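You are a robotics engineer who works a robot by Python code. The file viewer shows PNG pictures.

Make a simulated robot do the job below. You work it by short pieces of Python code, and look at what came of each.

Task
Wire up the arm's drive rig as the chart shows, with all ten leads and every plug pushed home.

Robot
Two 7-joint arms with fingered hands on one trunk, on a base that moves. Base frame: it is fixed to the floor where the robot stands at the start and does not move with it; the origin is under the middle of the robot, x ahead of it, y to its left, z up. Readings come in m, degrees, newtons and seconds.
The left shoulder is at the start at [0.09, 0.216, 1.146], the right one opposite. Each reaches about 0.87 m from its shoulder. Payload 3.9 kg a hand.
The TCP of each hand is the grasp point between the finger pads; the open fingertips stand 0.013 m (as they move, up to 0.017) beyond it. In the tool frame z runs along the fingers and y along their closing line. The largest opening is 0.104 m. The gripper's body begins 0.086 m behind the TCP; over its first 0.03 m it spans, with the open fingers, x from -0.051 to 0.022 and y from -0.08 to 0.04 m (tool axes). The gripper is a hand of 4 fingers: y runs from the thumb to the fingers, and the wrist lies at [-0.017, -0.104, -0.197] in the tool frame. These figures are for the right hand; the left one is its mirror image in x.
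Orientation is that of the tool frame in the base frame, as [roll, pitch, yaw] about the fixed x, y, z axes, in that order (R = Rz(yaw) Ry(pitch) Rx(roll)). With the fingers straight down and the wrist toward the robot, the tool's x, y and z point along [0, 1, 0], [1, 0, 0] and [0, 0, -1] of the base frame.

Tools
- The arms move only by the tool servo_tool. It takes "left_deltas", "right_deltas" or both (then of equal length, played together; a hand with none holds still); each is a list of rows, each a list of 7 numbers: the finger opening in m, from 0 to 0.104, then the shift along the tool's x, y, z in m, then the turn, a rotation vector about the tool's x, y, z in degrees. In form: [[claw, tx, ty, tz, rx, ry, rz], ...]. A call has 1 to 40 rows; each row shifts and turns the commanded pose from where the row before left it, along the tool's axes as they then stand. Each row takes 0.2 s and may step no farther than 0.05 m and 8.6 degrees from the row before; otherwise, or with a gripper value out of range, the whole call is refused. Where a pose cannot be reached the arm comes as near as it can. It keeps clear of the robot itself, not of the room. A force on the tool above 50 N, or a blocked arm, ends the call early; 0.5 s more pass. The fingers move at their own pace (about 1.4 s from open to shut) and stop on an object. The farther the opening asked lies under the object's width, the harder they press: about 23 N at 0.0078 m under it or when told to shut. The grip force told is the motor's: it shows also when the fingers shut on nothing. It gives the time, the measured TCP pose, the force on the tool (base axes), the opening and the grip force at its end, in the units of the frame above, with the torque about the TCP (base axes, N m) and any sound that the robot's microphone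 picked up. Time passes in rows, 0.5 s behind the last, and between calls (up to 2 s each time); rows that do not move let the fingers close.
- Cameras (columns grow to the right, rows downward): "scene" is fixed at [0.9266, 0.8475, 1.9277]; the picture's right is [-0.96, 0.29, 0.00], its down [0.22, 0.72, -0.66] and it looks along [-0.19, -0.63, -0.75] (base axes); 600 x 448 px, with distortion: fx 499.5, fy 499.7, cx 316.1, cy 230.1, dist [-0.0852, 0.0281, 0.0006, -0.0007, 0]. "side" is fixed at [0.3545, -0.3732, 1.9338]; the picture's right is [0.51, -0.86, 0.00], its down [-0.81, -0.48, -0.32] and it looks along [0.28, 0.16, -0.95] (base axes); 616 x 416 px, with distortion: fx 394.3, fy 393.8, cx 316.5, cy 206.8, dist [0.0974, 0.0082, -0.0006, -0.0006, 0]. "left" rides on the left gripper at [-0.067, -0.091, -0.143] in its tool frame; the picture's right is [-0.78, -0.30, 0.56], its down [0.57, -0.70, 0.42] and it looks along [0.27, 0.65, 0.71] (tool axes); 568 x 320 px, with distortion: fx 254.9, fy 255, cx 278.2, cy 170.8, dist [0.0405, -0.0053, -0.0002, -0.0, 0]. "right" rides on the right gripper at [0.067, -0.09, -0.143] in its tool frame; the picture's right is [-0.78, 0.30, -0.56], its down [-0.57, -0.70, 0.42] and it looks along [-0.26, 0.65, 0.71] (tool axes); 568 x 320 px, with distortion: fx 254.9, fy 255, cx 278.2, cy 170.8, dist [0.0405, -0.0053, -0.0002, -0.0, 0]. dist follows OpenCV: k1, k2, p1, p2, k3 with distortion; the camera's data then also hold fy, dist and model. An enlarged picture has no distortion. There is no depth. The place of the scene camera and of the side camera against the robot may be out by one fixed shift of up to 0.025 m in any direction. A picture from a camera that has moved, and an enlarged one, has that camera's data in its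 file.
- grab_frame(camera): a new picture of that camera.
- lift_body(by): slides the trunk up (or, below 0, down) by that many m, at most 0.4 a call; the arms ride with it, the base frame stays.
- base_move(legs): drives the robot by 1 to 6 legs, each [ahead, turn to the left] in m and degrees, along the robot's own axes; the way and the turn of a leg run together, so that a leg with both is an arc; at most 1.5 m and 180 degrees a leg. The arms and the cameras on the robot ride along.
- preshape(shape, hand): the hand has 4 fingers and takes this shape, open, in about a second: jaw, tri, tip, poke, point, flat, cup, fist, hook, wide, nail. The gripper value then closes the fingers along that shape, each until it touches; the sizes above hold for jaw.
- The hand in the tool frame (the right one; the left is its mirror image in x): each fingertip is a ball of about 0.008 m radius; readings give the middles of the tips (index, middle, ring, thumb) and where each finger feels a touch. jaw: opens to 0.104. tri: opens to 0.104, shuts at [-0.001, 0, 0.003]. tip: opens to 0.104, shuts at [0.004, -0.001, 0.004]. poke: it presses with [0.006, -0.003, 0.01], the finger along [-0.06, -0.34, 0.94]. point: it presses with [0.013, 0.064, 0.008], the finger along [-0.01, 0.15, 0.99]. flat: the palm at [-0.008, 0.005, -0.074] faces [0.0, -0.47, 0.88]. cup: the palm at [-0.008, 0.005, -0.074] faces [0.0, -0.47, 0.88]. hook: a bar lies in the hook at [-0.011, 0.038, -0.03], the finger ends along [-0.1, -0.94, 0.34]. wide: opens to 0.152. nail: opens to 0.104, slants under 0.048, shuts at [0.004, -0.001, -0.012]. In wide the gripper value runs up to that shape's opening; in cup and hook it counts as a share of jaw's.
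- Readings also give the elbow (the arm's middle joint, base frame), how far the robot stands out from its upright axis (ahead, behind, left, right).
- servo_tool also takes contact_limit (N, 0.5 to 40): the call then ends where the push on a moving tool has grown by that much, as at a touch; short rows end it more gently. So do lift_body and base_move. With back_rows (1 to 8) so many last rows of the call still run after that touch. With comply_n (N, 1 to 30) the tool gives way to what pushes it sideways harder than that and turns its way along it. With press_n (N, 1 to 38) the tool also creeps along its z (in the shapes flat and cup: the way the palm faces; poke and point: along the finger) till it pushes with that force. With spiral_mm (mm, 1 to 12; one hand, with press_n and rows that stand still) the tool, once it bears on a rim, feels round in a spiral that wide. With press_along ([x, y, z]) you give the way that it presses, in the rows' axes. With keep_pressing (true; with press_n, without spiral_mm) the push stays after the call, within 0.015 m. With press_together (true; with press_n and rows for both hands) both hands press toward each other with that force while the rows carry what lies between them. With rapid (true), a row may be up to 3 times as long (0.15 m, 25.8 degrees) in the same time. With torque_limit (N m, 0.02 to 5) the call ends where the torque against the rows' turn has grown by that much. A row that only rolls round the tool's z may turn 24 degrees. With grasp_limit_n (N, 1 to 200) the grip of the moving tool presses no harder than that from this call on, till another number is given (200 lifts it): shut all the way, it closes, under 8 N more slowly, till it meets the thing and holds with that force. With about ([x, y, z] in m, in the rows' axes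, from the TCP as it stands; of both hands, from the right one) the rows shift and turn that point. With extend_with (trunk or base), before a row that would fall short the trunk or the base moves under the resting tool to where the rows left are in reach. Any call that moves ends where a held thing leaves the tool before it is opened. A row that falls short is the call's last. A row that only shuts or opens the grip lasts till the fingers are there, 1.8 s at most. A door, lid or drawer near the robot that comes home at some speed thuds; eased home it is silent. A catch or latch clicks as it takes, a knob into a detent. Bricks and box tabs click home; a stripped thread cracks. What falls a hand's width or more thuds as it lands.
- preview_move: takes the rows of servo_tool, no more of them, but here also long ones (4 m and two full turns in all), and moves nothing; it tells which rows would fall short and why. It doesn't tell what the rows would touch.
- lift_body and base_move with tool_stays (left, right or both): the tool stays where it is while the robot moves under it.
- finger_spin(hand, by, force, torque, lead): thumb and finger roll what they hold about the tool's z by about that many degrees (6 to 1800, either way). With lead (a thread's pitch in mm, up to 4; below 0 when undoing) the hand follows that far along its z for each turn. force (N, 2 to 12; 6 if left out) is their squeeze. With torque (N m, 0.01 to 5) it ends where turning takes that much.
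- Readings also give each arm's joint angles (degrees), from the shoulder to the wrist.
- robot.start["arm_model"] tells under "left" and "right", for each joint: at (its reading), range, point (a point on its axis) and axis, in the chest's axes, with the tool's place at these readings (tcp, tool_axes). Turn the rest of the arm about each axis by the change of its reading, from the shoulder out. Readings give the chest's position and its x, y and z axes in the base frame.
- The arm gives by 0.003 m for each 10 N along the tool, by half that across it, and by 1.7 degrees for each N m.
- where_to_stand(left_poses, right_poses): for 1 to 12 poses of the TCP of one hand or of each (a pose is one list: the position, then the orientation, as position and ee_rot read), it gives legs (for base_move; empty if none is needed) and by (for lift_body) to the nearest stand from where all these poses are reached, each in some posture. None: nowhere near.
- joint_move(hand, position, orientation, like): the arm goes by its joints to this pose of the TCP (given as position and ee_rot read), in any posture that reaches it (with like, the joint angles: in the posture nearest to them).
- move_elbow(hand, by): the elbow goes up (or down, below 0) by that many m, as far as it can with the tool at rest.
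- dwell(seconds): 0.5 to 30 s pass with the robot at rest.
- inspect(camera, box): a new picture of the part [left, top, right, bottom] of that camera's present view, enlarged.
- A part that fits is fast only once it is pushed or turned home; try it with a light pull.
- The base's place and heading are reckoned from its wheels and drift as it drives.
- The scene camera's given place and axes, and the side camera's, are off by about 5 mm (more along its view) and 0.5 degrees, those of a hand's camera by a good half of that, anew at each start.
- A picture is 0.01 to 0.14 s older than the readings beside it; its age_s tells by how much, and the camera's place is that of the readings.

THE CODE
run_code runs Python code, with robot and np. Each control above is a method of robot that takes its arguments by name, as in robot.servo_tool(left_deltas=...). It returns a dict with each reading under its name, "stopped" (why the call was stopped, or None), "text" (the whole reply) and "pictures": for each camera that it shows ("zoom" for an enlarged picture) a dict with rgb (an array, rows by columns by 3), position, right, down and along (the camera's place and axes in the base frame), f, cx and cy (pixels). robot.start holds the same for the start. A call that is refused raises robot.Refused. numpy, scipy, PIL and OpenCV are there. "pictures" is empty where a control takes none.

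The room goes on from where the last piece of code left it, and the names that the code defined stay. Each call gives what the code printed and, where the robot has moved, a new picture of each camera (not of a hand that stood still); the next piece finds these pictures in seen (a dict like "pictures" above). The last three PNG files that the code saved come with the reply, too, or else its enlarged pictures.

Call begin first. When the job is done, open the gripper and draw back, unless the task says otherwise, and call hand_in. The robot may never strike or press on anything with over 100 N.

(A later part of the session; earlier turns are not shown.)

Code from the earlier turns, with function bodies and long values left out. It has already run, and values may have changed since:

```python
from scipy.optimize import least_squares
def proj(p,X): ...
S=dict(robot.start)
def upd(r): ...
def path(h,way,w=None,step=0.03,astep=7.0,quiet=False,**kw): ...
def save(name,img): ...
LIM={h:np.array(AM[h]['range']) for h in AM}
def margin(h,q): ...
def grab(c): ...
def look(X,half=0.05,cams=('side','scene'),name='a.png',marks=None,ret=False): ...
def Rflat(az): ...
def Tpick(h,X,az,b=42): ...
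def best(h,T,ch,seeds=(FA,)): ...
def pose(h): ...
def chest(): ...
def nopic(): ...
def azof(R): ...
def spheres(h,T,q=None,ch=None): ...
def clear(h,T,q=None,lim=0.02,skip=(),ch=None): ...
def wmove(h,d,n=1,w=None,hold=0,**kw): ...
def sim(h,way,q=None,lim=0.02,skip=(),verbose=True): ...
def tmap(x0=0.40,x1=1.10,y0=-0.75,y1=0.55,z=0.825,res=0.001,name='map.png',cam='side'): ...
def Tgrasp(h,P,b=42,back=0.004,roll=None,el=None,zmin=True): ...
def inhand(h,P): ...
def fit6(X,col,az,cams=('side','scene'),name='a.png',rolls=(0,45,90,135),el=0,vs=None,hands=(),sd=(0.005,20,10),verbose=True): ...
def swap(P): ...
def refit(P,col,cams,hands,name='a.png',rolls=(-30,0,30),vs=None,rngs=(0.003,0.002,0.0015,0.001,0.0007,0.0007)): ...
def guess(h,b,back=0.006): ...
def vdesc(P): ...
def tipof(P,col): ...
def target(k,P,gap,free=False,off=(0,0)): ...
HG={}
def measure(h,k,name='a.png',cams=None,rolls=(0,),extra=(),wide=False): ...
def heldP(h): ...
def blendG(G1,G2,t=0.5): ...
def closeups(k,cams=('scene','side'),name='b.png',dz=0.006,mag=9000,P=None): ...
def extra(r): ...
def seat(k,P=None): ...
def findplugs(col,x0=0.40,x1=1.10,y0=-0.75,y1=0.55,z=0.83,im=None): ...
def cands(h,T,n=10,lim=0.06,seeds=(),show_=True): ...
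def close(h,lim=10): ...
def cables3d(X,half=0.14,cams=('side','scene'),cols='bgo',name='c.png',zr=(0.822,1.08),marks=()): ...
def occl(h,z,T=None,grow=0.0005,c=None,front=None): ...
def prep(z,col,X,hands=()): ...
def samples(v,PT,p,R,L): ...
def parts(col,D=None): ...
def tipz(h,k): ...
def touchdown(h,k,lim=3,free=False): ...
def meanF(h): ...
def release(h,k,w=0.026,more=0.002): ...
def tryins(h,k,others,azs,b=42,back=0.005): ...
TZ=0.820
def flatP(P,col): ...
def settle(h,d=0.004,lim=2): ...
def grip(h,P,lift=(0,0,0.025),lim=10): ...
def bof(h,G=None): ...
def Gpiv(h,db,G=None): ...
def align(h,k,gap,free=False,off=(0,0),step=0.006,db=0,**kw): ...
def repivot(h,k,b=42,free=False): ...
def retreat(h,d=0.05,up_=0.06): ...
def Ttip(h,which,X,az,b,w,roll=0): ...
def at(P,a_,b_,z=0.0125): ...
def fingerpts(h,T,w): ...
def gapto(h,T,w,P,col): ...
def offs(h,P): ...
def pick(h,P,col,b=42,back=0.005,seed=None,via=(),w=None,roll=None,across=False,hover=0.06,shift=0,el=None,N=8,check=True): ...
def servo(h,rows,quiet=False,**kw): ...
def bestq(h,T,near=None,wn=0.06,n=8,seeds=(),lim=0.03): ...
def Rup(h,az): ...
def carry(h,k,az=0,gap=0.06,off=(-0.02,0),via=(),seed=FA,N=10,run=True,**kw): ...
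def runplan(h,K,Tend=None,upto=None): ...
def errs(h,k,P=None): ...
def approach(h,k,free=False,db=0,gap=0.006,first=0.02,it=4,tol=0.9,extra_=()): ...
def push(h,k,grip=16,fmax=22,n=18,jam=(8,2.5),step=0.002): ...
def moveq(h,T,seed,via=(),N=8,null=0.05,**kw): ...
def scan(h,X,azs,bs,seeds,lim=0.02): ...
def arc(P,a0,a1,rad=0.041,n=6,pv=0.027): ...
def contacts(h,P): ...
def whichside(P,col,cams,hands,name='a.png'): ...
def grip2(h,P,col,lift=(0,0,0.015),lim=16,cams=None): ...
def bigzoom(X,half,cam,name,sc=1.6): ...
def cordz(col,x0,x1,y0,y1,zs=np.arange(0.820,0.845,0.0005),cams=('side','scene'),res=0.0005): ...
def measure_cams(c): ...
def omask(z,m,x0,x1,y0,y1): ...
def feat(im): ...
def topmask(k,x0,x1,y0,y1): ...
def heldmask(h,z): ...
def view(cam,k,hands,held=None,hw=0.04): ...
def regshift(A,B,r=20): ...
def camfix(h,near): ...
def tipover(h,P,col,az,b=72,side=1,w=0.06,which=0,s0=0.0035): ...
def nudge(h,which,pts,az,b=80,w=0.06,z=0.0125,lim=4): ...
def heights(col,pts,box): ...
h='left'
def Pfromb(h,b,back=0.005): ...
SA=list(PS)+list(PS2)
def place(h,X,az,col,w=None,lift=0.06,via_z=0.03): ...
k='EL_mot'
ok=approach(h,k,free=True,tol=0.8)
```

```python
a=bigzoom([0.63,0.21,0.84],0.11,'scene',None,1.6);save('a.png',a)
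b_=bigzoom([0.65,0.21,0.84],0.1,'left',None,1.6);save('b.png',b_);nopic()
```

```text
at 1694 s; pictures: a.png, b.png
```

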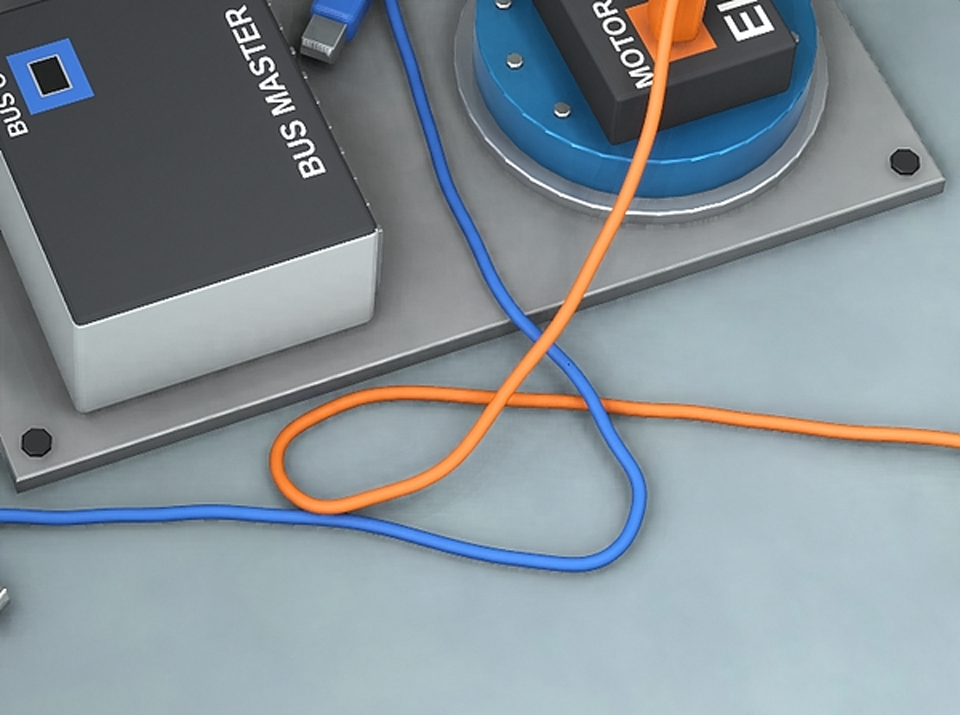

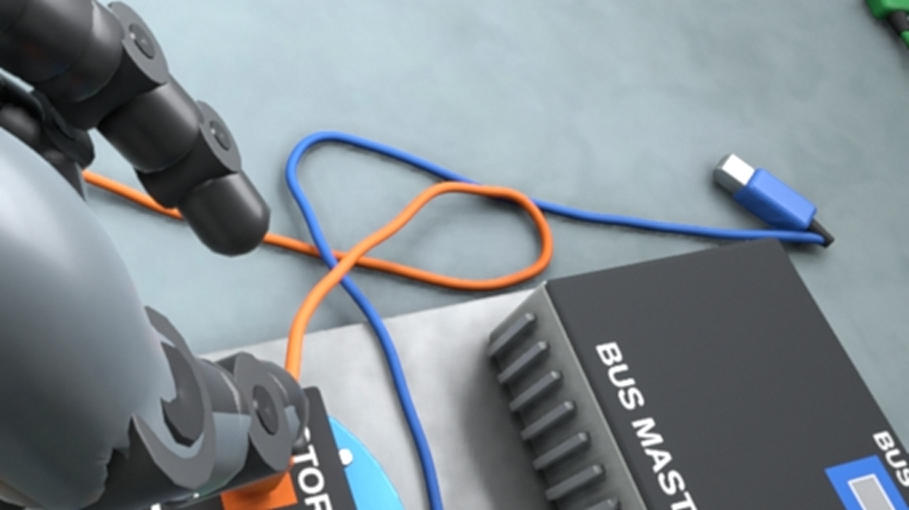

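```python
T=Tpick(h,[0.79,0.27,0.95],105,85);m,q=best(h,T,chest(),SA[:3]);print(m,q.round())
moveq(h,T,q,via=[(0.56,0.22,1.05),(0.72,0.27,1.03)],N=12)
PL=fit6([0.807,0.23,TZ+0.007],'b',130,cams=('side','left'),hands=(h,),rolls=(0,90))
look(PL[0],0.06,cams=('side','left'),name='b.png',marks=[PL[0]+PL[1][:,0]*0.004+s*0.021*Rflat(azof(PL[1]))[:,1] for s in(1,-1)]);nopic()
```

```text
32.396778725174244 [  58.   83.  -85.   88. -132.   55.  -90.]
plan cost 4.1 dev mm 7 zdev 10 margin 10 step 15.0 other 0.414 {}
left q [  55.   83.  -81.   88. -132.   56.  -91.] wanted [  56.   83.  -82.   88. -132.   56.  -90.] 
b p=[0.8115 0.2231 0.8279] az=126.9 el=-1.0 roll=0.6 ['side', 'left'] [47.6 49.9] coarse 1644 alts [(97, 1), (96, -76)]
at 1706 s; pictures: scene, left, side, a.png, b.png
```

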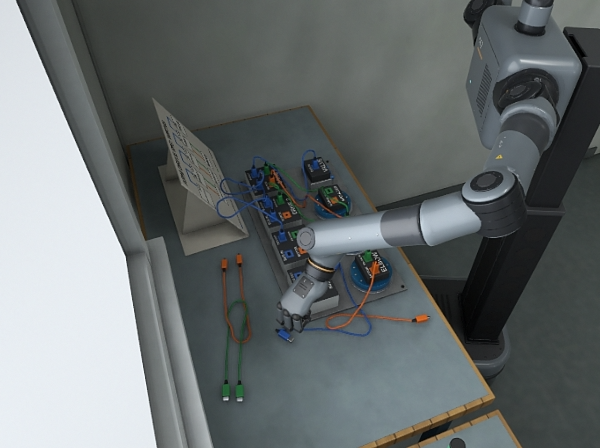

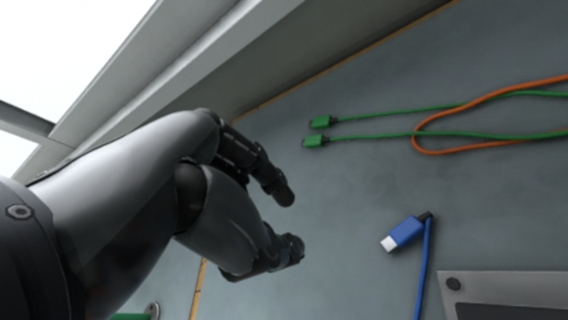

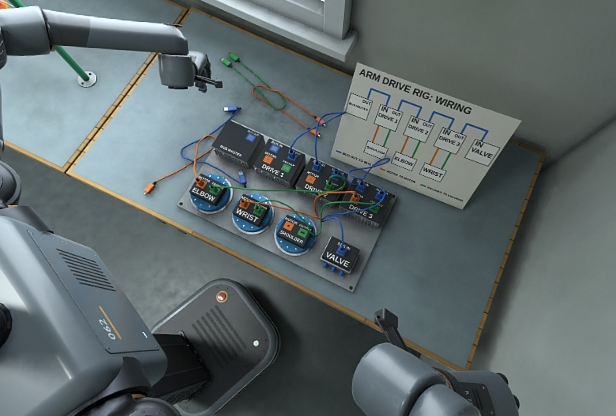

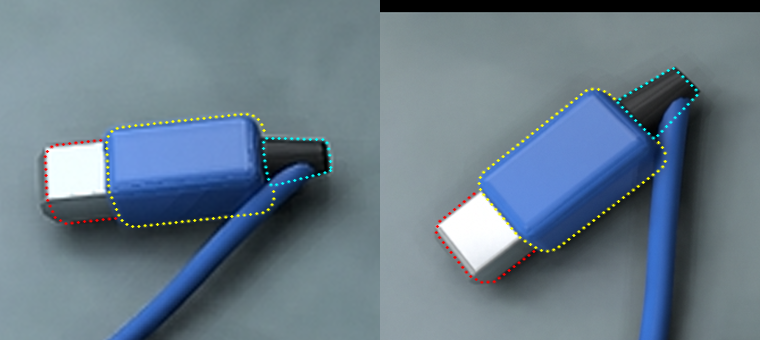

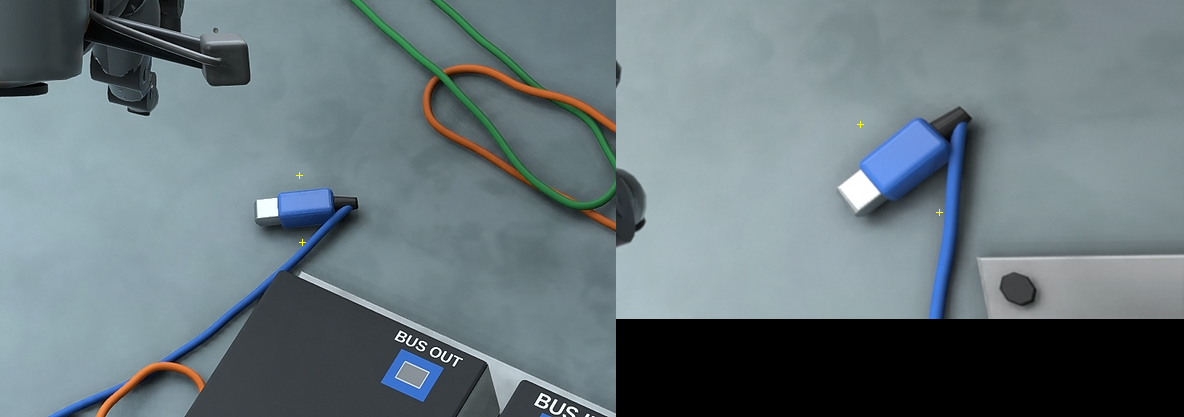

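```python
P=flatP(PL,'b');P=(P[0],Rflat(122))
pick(h,P,'b',b=80,back=-0.005,hover=0.05,w=0.023)
look(P[0],0.035,cams=('left','side'),name='b.png');nopic()
```

```text
sim margin 32 err 0.0 q [  54   52  -85   53 -131   64  -83] {}
at [-0.8 -1.2 -1.1] tips z [0.8313 0.8328]
tips z [0.8296 0.8311]
plug centre from pinch: ahead -6.0 left 0.5 up -3.4
at 1713 s; pictures: scene, left, side, b.png
```

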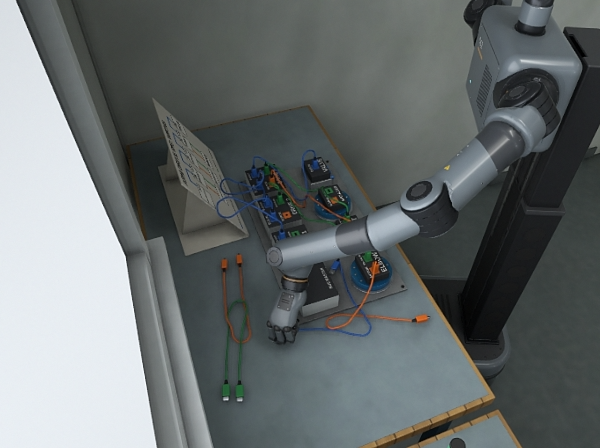

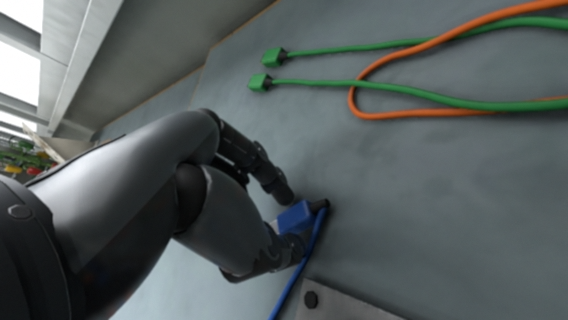

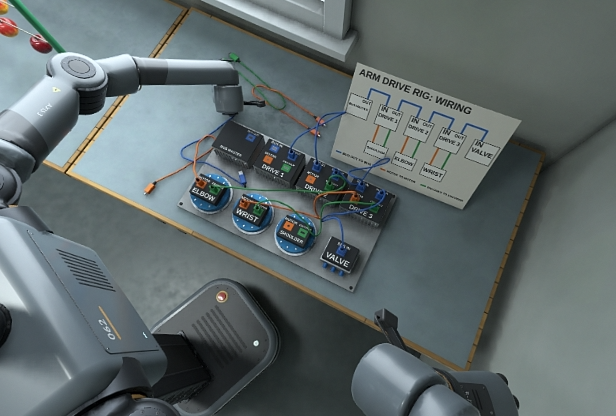

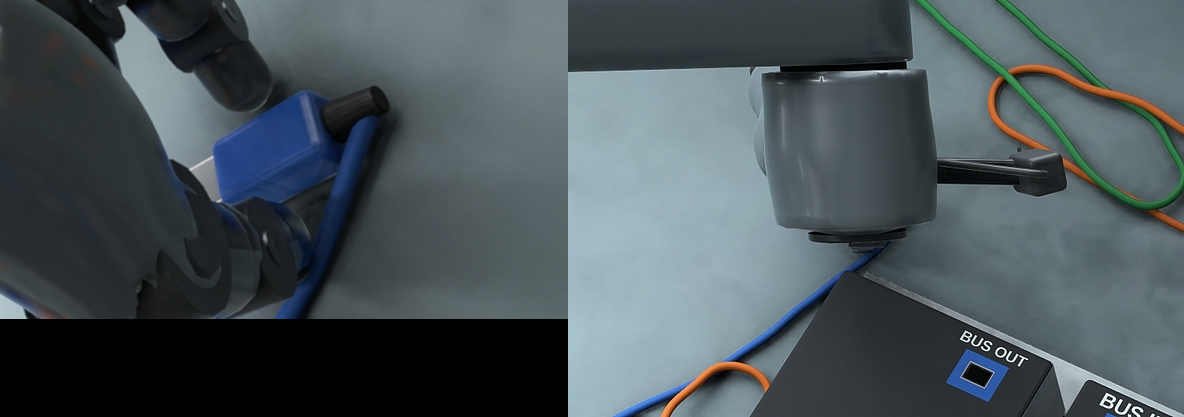

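```python
ok=grip2(h,P,'b',cams=('left',))
if ok:
    way=[Tpick(h,[0.79,0.32,0.86],105,80),Tpick(h,[0.70,0.44,0.88],90,80),Tpick(h,[0.62,0.47,0.93],90,80)]
    q,m,e,w=sim(h,way)
    if e<0.003:path(h,way,step=0.012,astep=4)
look([0.62,0.25,0.84],0.2,cams=('side','scene'),name='a.png');nopic()
```

```text
left p=[0.8066, 0.2335, 0.8344] F=[0.8, 0.1, 0.0] w=0.0182 g=0.0 q=[52, 52, -81, 53, -133, 64, -84] | stopped in row 4 (left hand): the held thing left the tool; the commanded pose is now the measured one
tips z [0.8288 0.8302] [0.38 0.15 2.32] plug centre from pinch: ahead -4.5 left -0.3 up -2.7
left p=[0.8078, 0.2346, 0.8345] F=[1.9, 0.4, 3.3] w=0.0097 g=12.0 q=[52, 52, -81, 53, -133, 64, -84] | left_touch: [[-0.0067, 0.0092, 0.0062], -, -, [-0.0011, -0.0069, 0.002]]
contact span 16.5 (array([-0.0057,  0.0085,  0.0038]), array([-0.0023, -0.0076,  0.0026]))
b p=[0.8118 0.2252 0.8404] az=116.4 el=0.2 roll=3.0 ['left'] [31.4] alts [(31, 3)]
contacts [array([ 5.7, -7.5,  2.2]), array([3.5, 8.2, 3.6])] b 80
sim margin 1 err 0.0 q [  24  113  -79  108 -163   26  -73] {}
left p=[0.618, 0.4752, 0.9342] F=[-0.2, 0.2, -0.4] w=0.0104 g=7.6 q=[33, 113, -87, 108, -163, 26, -74] | left_touch: [[-0.006, 0.0083, 0.0041], -, -, [-0.002, -0.0073, 0.0033]]
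at 1729 s; pictures: scene, left, side, a.png
```

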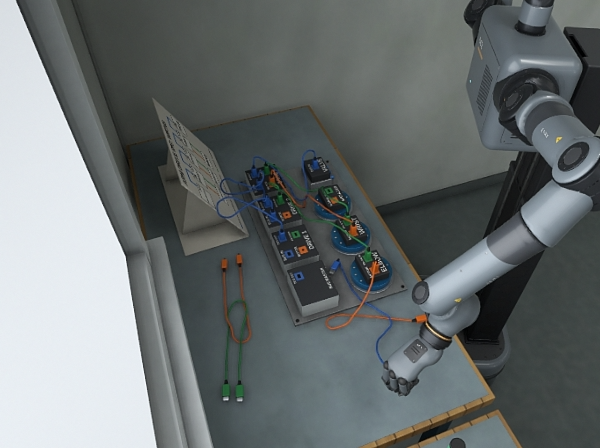

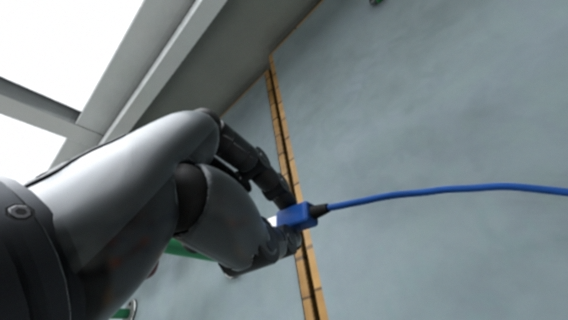

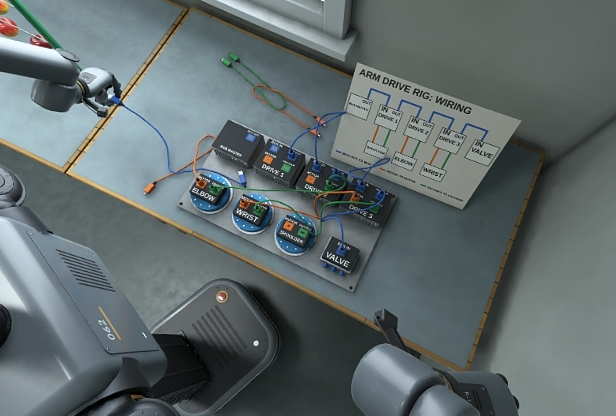

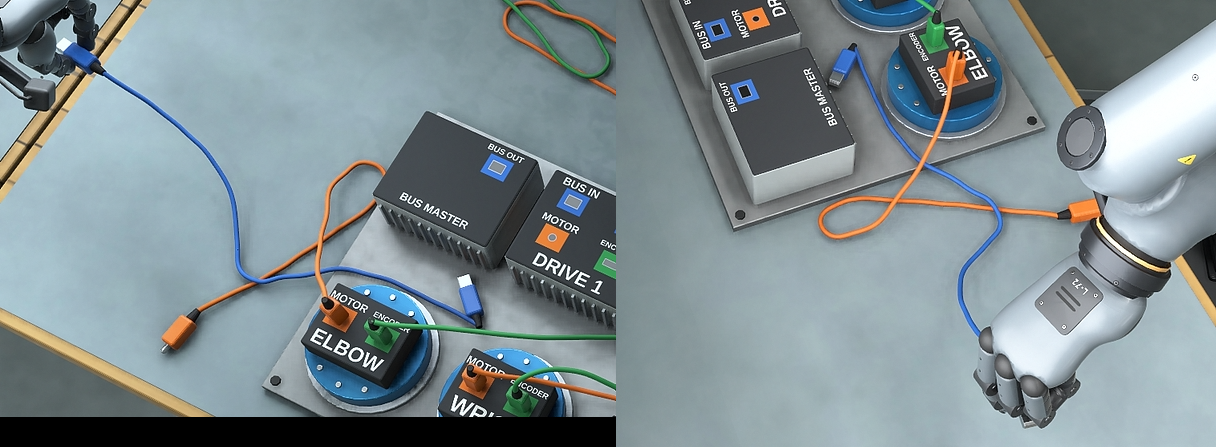

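```python
way=[Tpick(h,[0.60,0.48,1.02],100,75),Tpick(h,[0.60,0.49,1.12],105,70)]
q,m,e,w=sim(h,way);print(margin(h,q))
if e<0.003:path(h,way,step=0.01,astep=4)
print(S['left_elbow'])
look([0.62,0.2,0.84],0.15,cams=('side','scene'),name='a.png');nopic()
```

```text
sim margin 4 err 0.0 q [  26  143  -67  120 -119   37 -104] {}
3.921018371600894
left p=[0.5968, 0.4935, 1.1258] F=[-0.7, -0.9, -0.2] w=0.0104 g=7.0 q=[36, 142, -74, 121, -120, 40, -108] | left_touch: [[-0.0062, 0.0083, 0.0032], -, -, [-0.0024, -0.0069, 0.0029]]
[0.2636, 0.4024, 1.5403]
at 1734 s; pictures: scene, left, side, a.png
```

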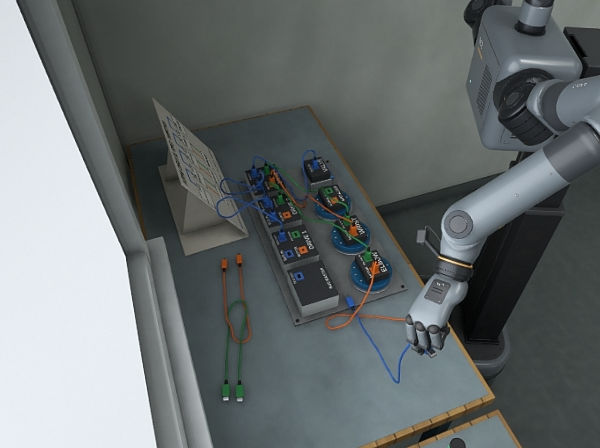

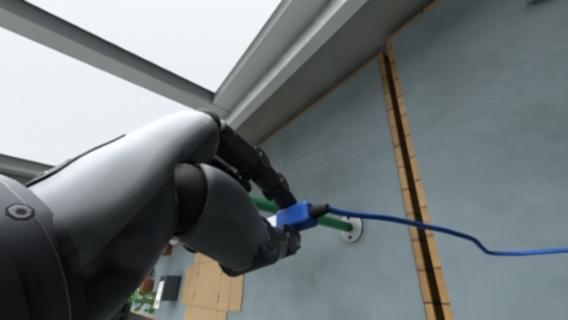

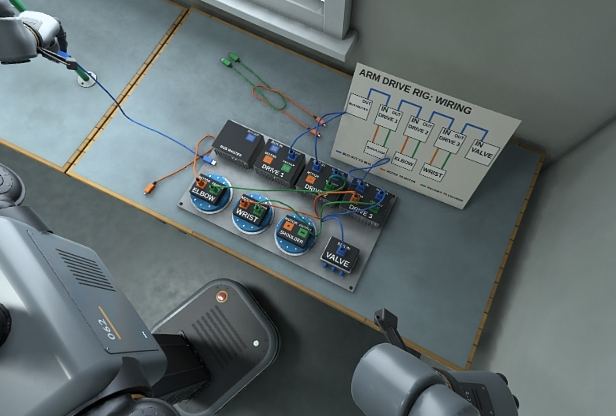

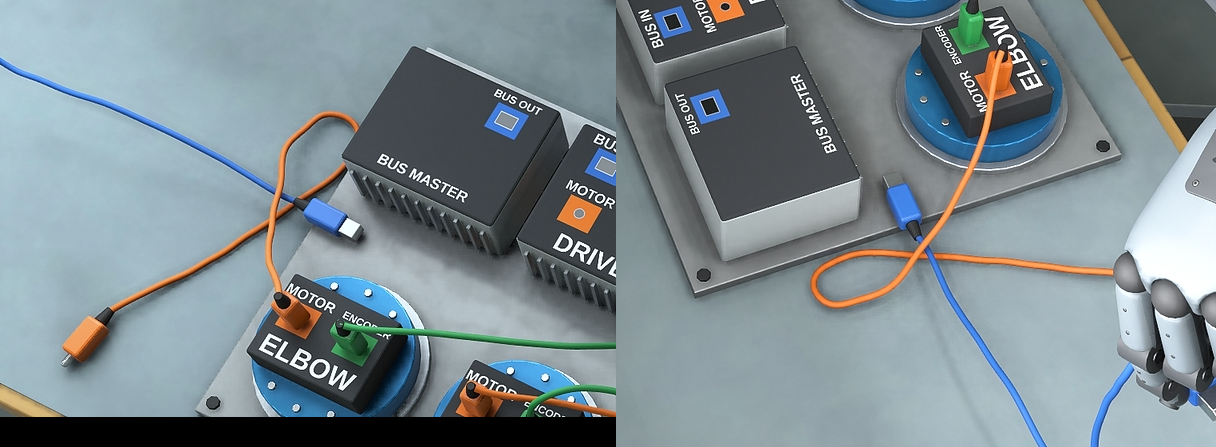

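```python
upd(robot.lift_body(by=0.06));robot.dwell(seconds=0.5)
look([0.62,0.24,0.84],0.1,cams=('side','scene'),name='a.png')
upd(robot.lift_body(by=0.06));robot.dwell(seconds=0.5);print(chest()[0],pose(h)[0])
look([0.62,0.26,0.84],0.13,cams=('side','scene'),name='b.png');nopic()
```

```text
[ 0.1153 -0.0005  1.465 ] [0.5983 0.4919 1.2441]
at 1738 s; pictures: scene, right, left, side, a.png, b.png
```

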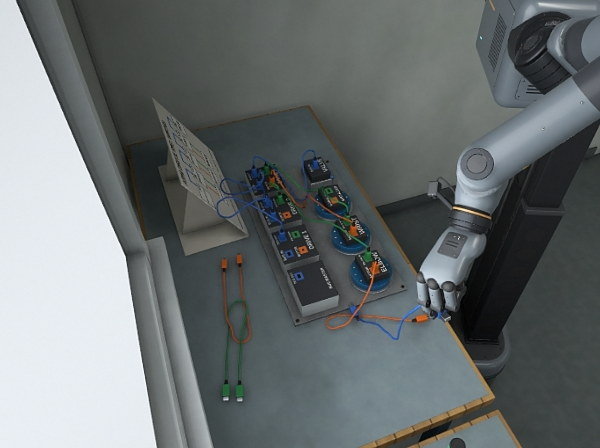

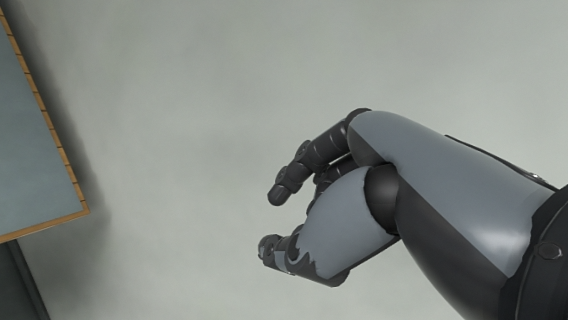

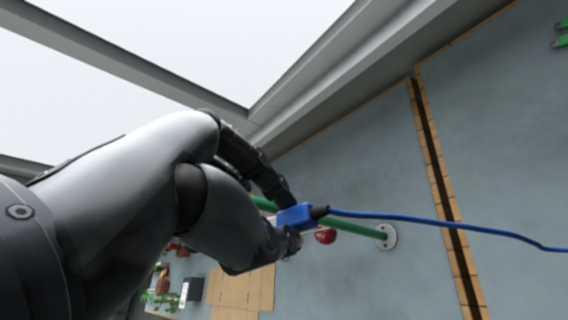

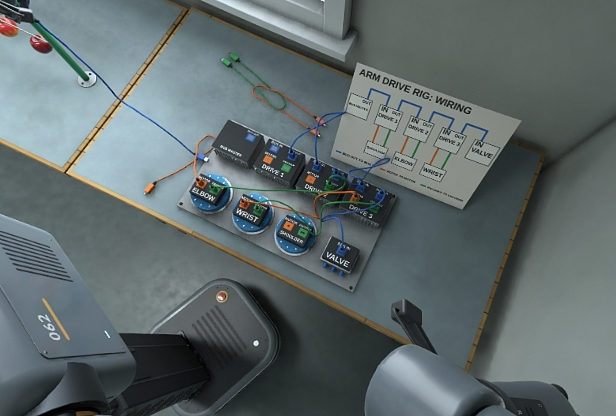

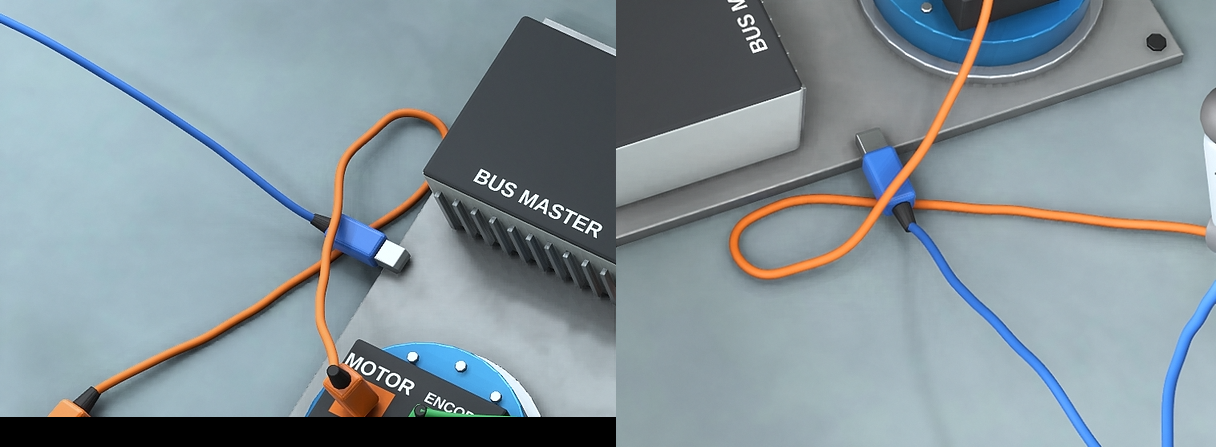

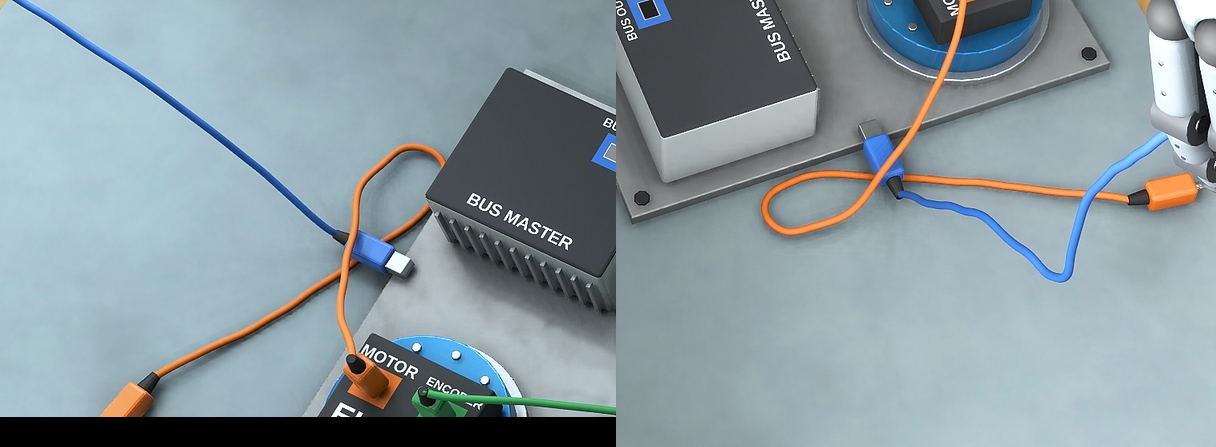

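```python
res=[]
for X in ([0.60,0.56,1.24],[0.58,0.56,1.28],[0.62,0.55,1.30],[0.56,0.57,1.22]):
  for az in (105,120,135,150):
    for b in (45,60,75):
        T=Tpick(h,X,az,b);q,m,e,w=sim(h,[T],verbose=False)
        if e<0.002:res.append((round(margin(h,q)),round(m),X,az,b,q.round().astype(int).tolist()))
res.sort(reverse=True)
for r in res[:14]:print(r)
print(LIM[h])
```

```text
(27, 12, [0.6, 0.56, 1.24], 135, 45, [25, 117, -56, 99, -125, 88, -106])
(27, 9, [0.6, 0.56, 1.24], 150, 60, [26, 120, -58, 93, -111, 83, -98])
(25, 10, [0.56, 0.57, 1.22], 135, 45, [23, 122, -61, 105, -125, 83, -100])
(25, 8, [0.62, 0.55, 1.3], 150, 60, [27, 122, -51, 91, -109, 89, -104])
(23, 10, [0.62, 0.55, 1.3], 135, 45, [25, 121, -48, 98, -122, 92, -114])
(22, 12, [0.6, 0.56, 1.24], 120, 45, [26, 125, -61, 110, -131, 74, -106])
(22, 8, [0.56, 0.57, 1.22], 150, 60, [25, 125, -64, 99, -110, 77, -93])
(21, 9, [0.56, 0.57, 1.22], 150, 45, [21, 114, -56, 93, -119, 94, -100])
(20, 9, [0.6, 0.56, 1.24], 135, 60, [27, 127, -63, 102, -115, 70, -102])
(20, 9, [0.58, 0.56, 1.28], 135, 45, [24, 127, -55, 104, -120, 86, -108])
(19, 11, [0.56, 0.57, 1.22], 120, 45, [25, 128, -67, 115, -134, 71, -99])
(18, 7, [0.58, 0.56, 1.28], 150, 60, [26, 129, -58, 98, -106, 82, -100])
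(17, 10, [0.62, 0.55, 1.3], 120, 45, [27, 130, -55, 108, -124, 76, -114])
(17, 8, [0.62, 0.55, 1.3], 135, 60, [29, 130, -56, 100, -110, 75, -109])
[[ -66.  170.]
 [ -23.  147.]
 [-147.  147.]
 [   2.  144.]
 [-164.  164.]
 [-115.  115.]
 [-172.  172.]]
at 1738 s; pictures: none, as the robot has not moved
```

```python
ps,pl=grab('side'),grab('left')
def tri2(obs,x0):
    s=least_squares(lambda X:np.concatenate([np.ravel(proj(p,X))-np.array(u) for p,u in obs]),x0);return s.x.round(3),np.round(s.cost,1)
print('fruit',tri2([(ps,(41,44)),(pl,(325,236))],[0.67,0.8,1.0]),'flange',tri2([(ps,(86,79)),(pl,(386,237))],[0.67,0.7,0.83]))
for z in (0.83,1.0,1.2,1.4):print(z,proj(ps,[0.67,0.68,z]).round(),proj(pl,[0.67,0.68,z]).round())
nopic()
```

```text
fruit (array([0.655, 0.753, 0.933]), np.float64(0.4)) flange (array([0.663, 0.677, 0.824]), np.float64(0.2))
0.83 [86. 75.] [383. 234.]
1.0 [49. 35.] [328. 219.]
1.2 [-15. -35.] [233. 193.]
1.4 [-125. -153.] [ 59. 148.]
at 1738 s; pictures: none, as the robot has not moved
```

```python
T=Tpick(h,[0.58,0.55,1.275],132,50);q,m,e,w=sim(h,[T])
Pp,rr,nm=spheres(h,T,q,None);print('pole gap',(np.hypot(Pp[:,0]-0.663,Pp[:,1]-0.68)-rr).min())
if e<0.003:path(h,[T],step=0.006,astep=2.5)
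robot.dwell(seconds=0.5)
look([0.62,0.28,0.84],0.13,cams=('side','scene'),name='b.png');nopic()
```

```text
sim margin 8 err 0.0 q [  25  130  -58  108 -118   79 -105] {}
pole gap 0.12137969306823489
left p=[0.5776, 0.5513, 1.2818] F=[-0.4, -0.4, -0.1] w=0.0097 g=7.7 q=[30, 130, -61, 109, -119, 80, -106] | left_touch: [[-0.0055, 0.0075, 0.0044], -, -, [-0.0019, -0.0082, 0.0029]]
at 1742 s; pictures: scene, left, side, b.png
```

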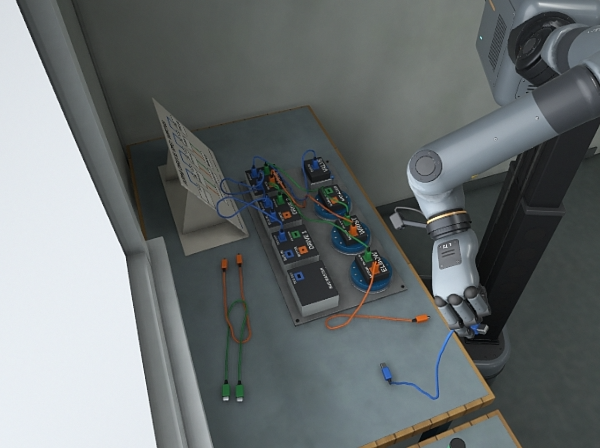

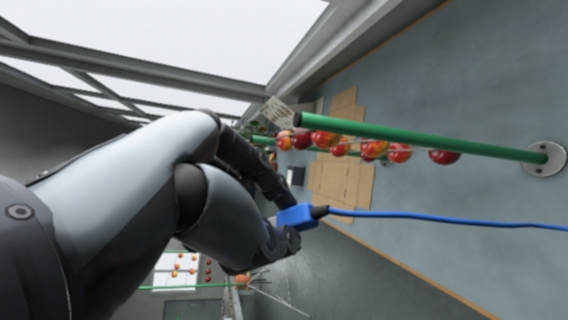

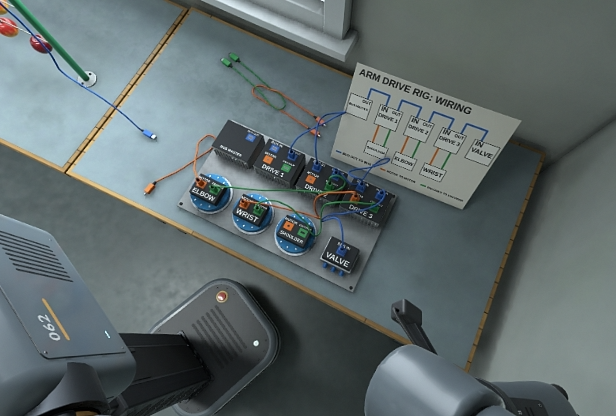

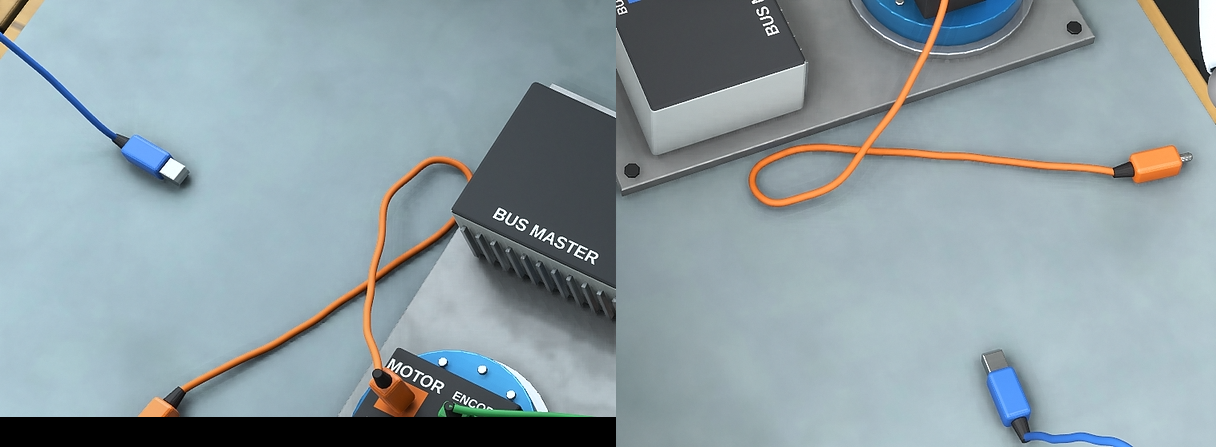

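```python
way=[Tpick(h,[0.66,0.45,1.27],125,55),Tpick(h,[0.86,0.36,1.28],120,60)]
q,m,e,w=sim(h,way,lim=0.03)
if e<0.003:
    path(h,way,step=0.01,astep=3)
    upd(robot.lift_body(by=-0.125));print(chest()[0])
    way=[Tpick(h,[0.85,0.28,1.03],115,70),Tpick(h,[0.83,0.33,0.90],112,80)]
    q,m,e,w=sim(h,way,lim=0.03)
    if e<0.003:path(h,way,step=0.01,astep=3)
Pn=refit(heldP(h),'b',('left','scene'),(h,),rolls=(0,));print(bof(h,inhand(h,Pn)));nopic()
```

```text
sim margin 15 err 0.0 q [  64   76  -59   65 -141   94 -126] {}
left p=[0.858, 0.3652, 1.2854] F=[0.2, -0.9, 0.2] w=0.0085 g=7.4 q=[58, 74, -48, 66, -148, 96, -129] | left_touch: [[-0.0056, 0.0082, 0.0035], -, -, [-0.002, -0.008, 0.0036]]
[0.115  0.0003 1.3413]
sim margin 21 err 0.0 q [  49   72  -76   65 -133   55  -98] {}
left p=[0.826, 0.3335, 0.9038] F=[0.2, -0.2, -0.1] w=0.0086 g=7.6 q=[32, 68, -48, 67, -144, 62, -106] | left_touch: [[-0.0065, 0.0081, 0.0049], -, -, [-0.0016, -0.007, 0.0038]]
b p=[0.8327 0.3254 0.8967] az=107.0 el=1.7 roll=1.1 ['left', 'scene'] [35.2 -0.9] alts [(34, 1)]
82.05850830302087
at 1759 s; pictures: scene, right, left, side, a.png
```

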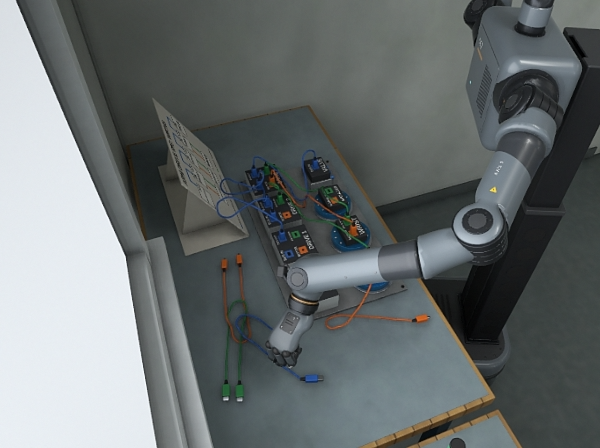

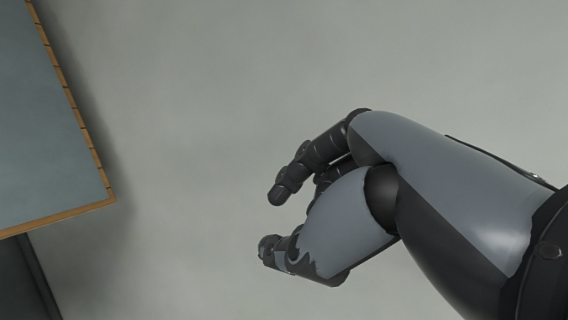

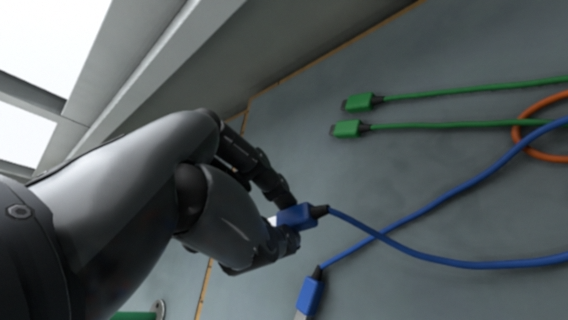

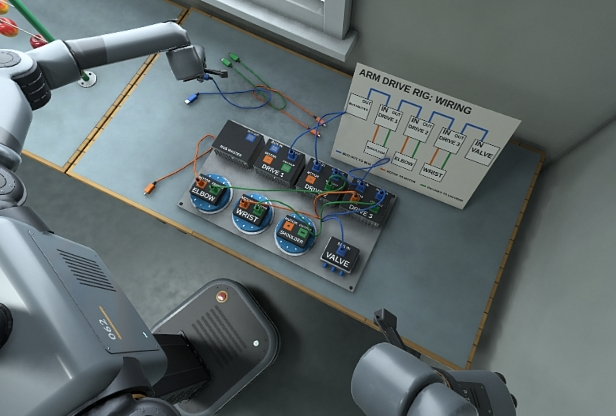

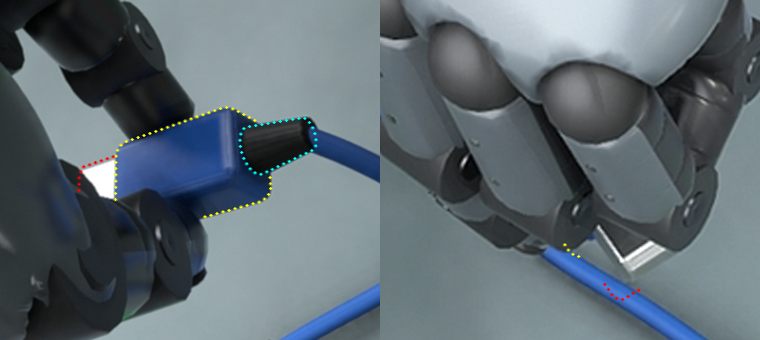

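```python
HG[h]=inhand(h,Pn)
P=place(h,[0.858,0.385],112,'b',via_z=0.05,lift=0.08)
Po2=fit6([0.47,0.277,TZ+0.0075],'o',172,cams=('side','scene'),rolls=(0,45),name='a.png')
c,C=chest()
for b,daz in ((45,0),(45,8),(50,0),(50,6),(55,0)):
    T=Tgrasp(h,(flatP(Po2,'o')[0],Rflat(azof(Po2[1])+daz)),b=b,back=0.004,roll=2);m,q=best(h,T,(c,C),[[53,59,-108,75,-91,96,-51]]);print(b,daz,round(m),q.round(),clear(h,T,q,0.03))
tmap(0.40,1.05,-0.25,0.55,name='map.png');nopic()
```

```text
sim margin 22 err 0.0 q [  39   56  -58   35 -138   44 -109] {}
placed p=[0.8587 0.3862 0.8282] az=112.0 el=0.2 roll=0.1 True
o p=[0.4617 0.279  0.828 ] az=176.9 el=0.2 roll=82.8 ['side', 'scene'] [53.1 50.3] coarse 2047 alts [(103, 83), (86, 40)]
45 0 20 [  49.   61. -103.   74.  -90.   95.  -49.] [('table', 'iPIP', 25), ('drives', 'cam', 2), ('EL', 'wr', 25), ('p:EL_mot', 'wr', 22), ('r:EL_mot', 'wr', 18)]
45 8 19 [  46.   62. -101.   71.  -85.   96.  -49.] [('table', 'iPIP', 25), ('drives', 'cam', 18)]
50 0 22 [  48.   64. -102.   79.  -92.   93.  -44.] [('table', 'iPIP', 27), ('drives', 'cam', 9), ('p:EL_mot', 'wr', 25), ('r:EL_mot', 'wr', 18)]
50 6 22 [  46.   65. -100.   77.  -89.   93.  -44.] [('table', 'iPIP', 27), ('drives', 'cam', 16)]
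55 0 25 [  47.   66. -100.   84.  -95.   90.  -39.] [('table', 'iPIP', 29), ('drives', 'cam', 21), ('p:EL_mot', 'wr', 29), ('r:EL_mot', 'wr', 19)]
at 1768 s; pictures: scene, left, side, a.png, map.png
```

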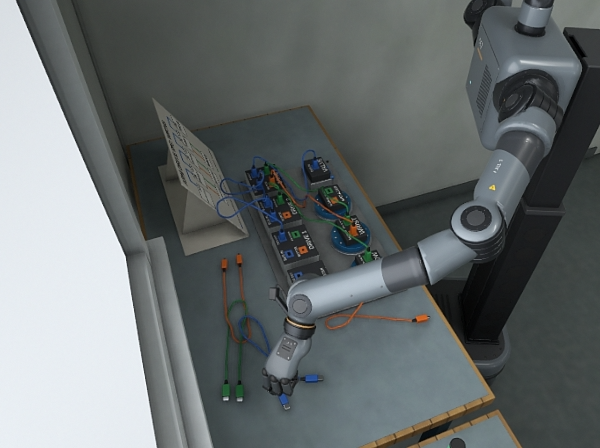

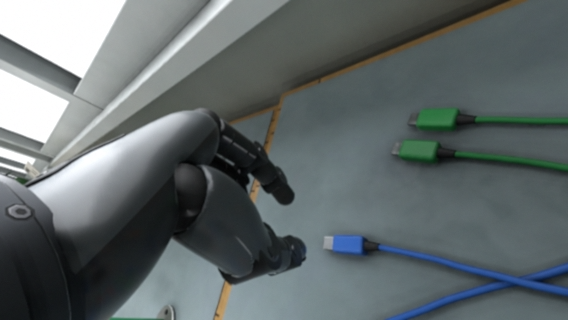

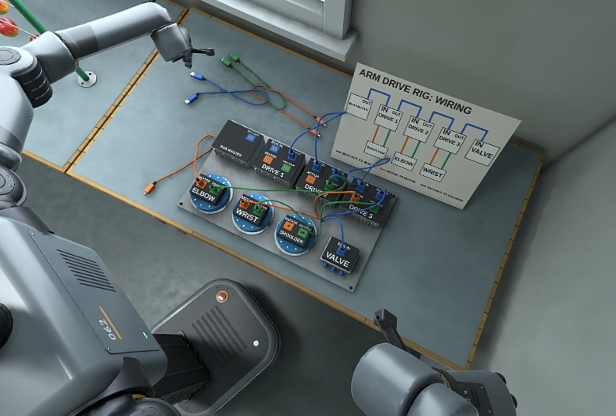

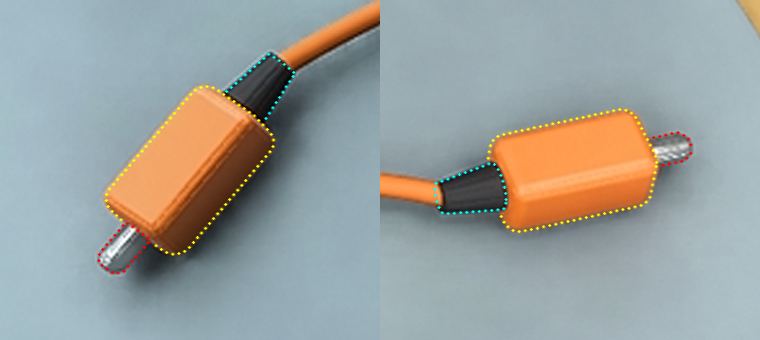

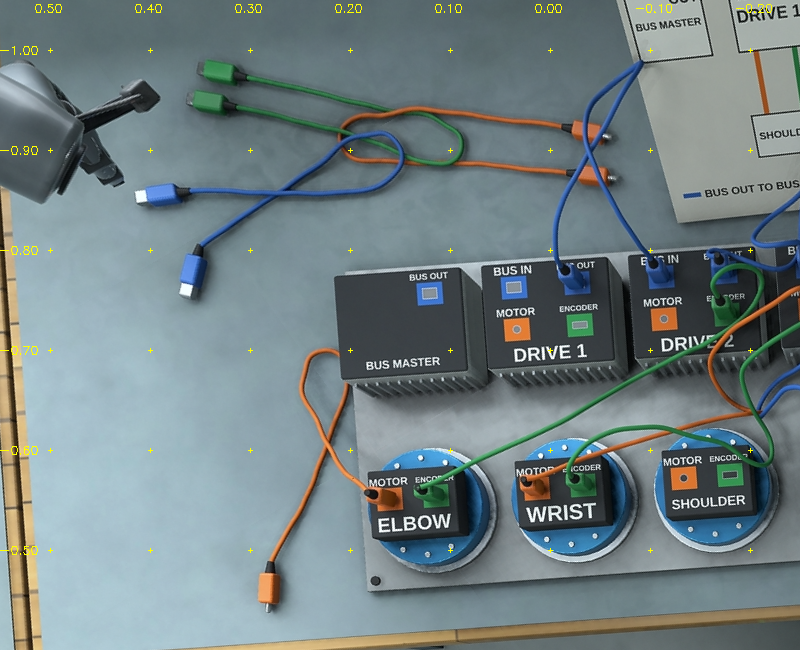

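```python
P=(flatP(Po2,'o')[0],Rflat(azof(Po2[1])+6))
pick(h,P,'o',b=50,back=0.005,seed=[46,65,-100,77,-89,93,-44],hover=0.08,via=[(0.62,0.36,0.97)],N=12,w=0.025)
look(P[0],0.04,cams=('left','side'),name='b.png');nopic()
```

```text
plan cost 1.4 dev mm 3 zdev 2 margin 14 step 8.0 other 0.493 {}
left q [ 50.  76. -97.  92. -89.  99. -41.] wanted [ 52.  77. -98.  92. -88.  99. -41.] 
at [-0.8  1.3  0.7] tips z [0.8288 0.8306]
tips z [0.8304 0.8299]
plug centre from pinch: ahead 6.0 left -1.0 up -3.0
at 1784 s; pictures: scene, left, side, b.png
```

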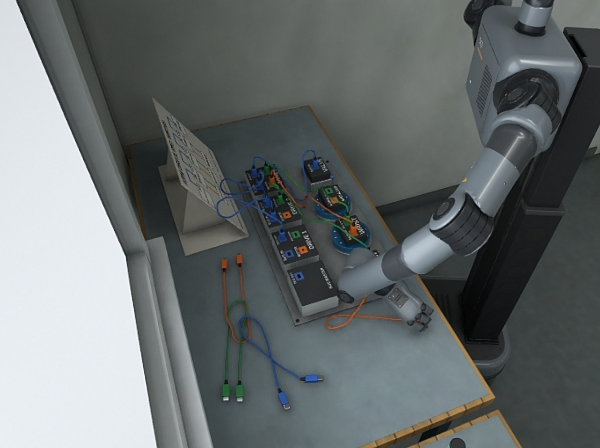

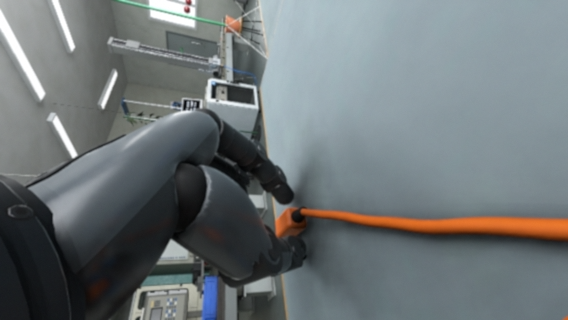

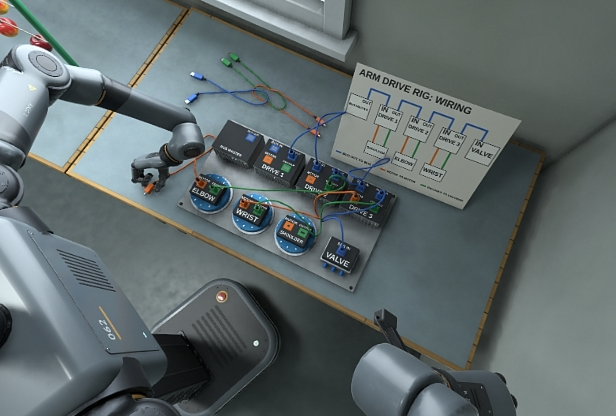

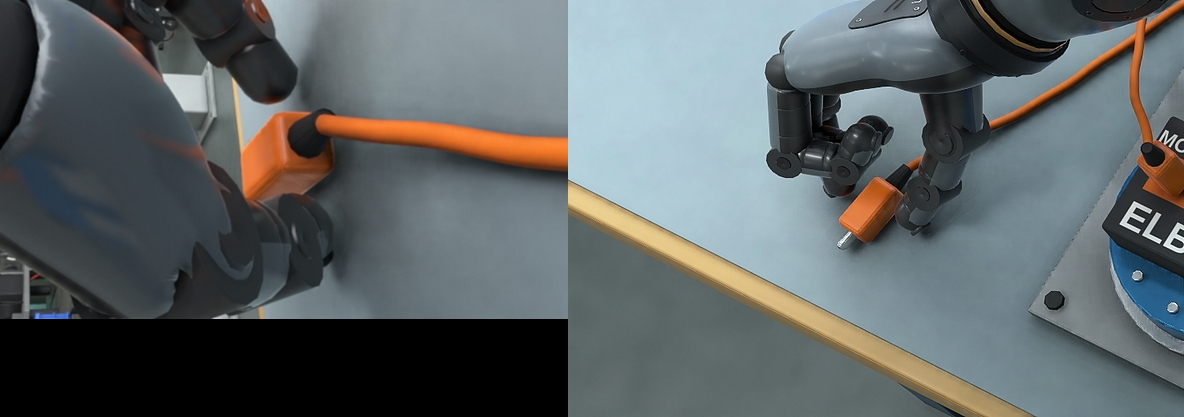

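```python
ok=grip2(h,P,'o',cams=('left','side'))
k='D2_mot'
if ok:
    wmove(h,[0.01,0.02,0.09],n=7)
    carry(h,k,az=-15,seed=[96,18,-115,71,-106,86,27],gap=0.07,off=(-0.02,0.005),via=[(0.58,0.22,1.03),(0.61,0.04,1.05)],run=False,N=14)
nopic()
```

```text
tips z [0.8302 0.832 ] [0.32 0.1  3.24] plug centre from pinch: ahead 6.1 left 0.8 up -2.9
left p=[0.4662, 0.2817, 0.8365] F=[-0.1, 0.4, 3.6] w=0.0135 g=11.8 q=[46, 64, -100, 77, -89, 93, -44] | left_touch: [[-0.0076, 0.0103, 0.0055], -, -, [-0.0015, -0.0062, 0.0022]]
contact span 15.6 (array([-0.0059,  0.0068,  0.0047]), array([-0.0032, -0.0084,  0.0026]))
o p=[0.4601 0.28   0.8405] az=177.8 el=0.9 roll=7.5 ['left', 'side'] [21.7 37.6] alts [(59, 7)]
contacts [array([-7.2, -6.9,  3.8]), array([-8.2,  7.9,  2.8])] b 51
ins q [  80.    8. -114.   53. -116.   82.   34.] margin 31
plan cost 1.7 dev mm 4 zdev 2 margin 13 step 9.0 other 0.318 {}
at 1796 s; pictures: scene, left, side, a.png
```

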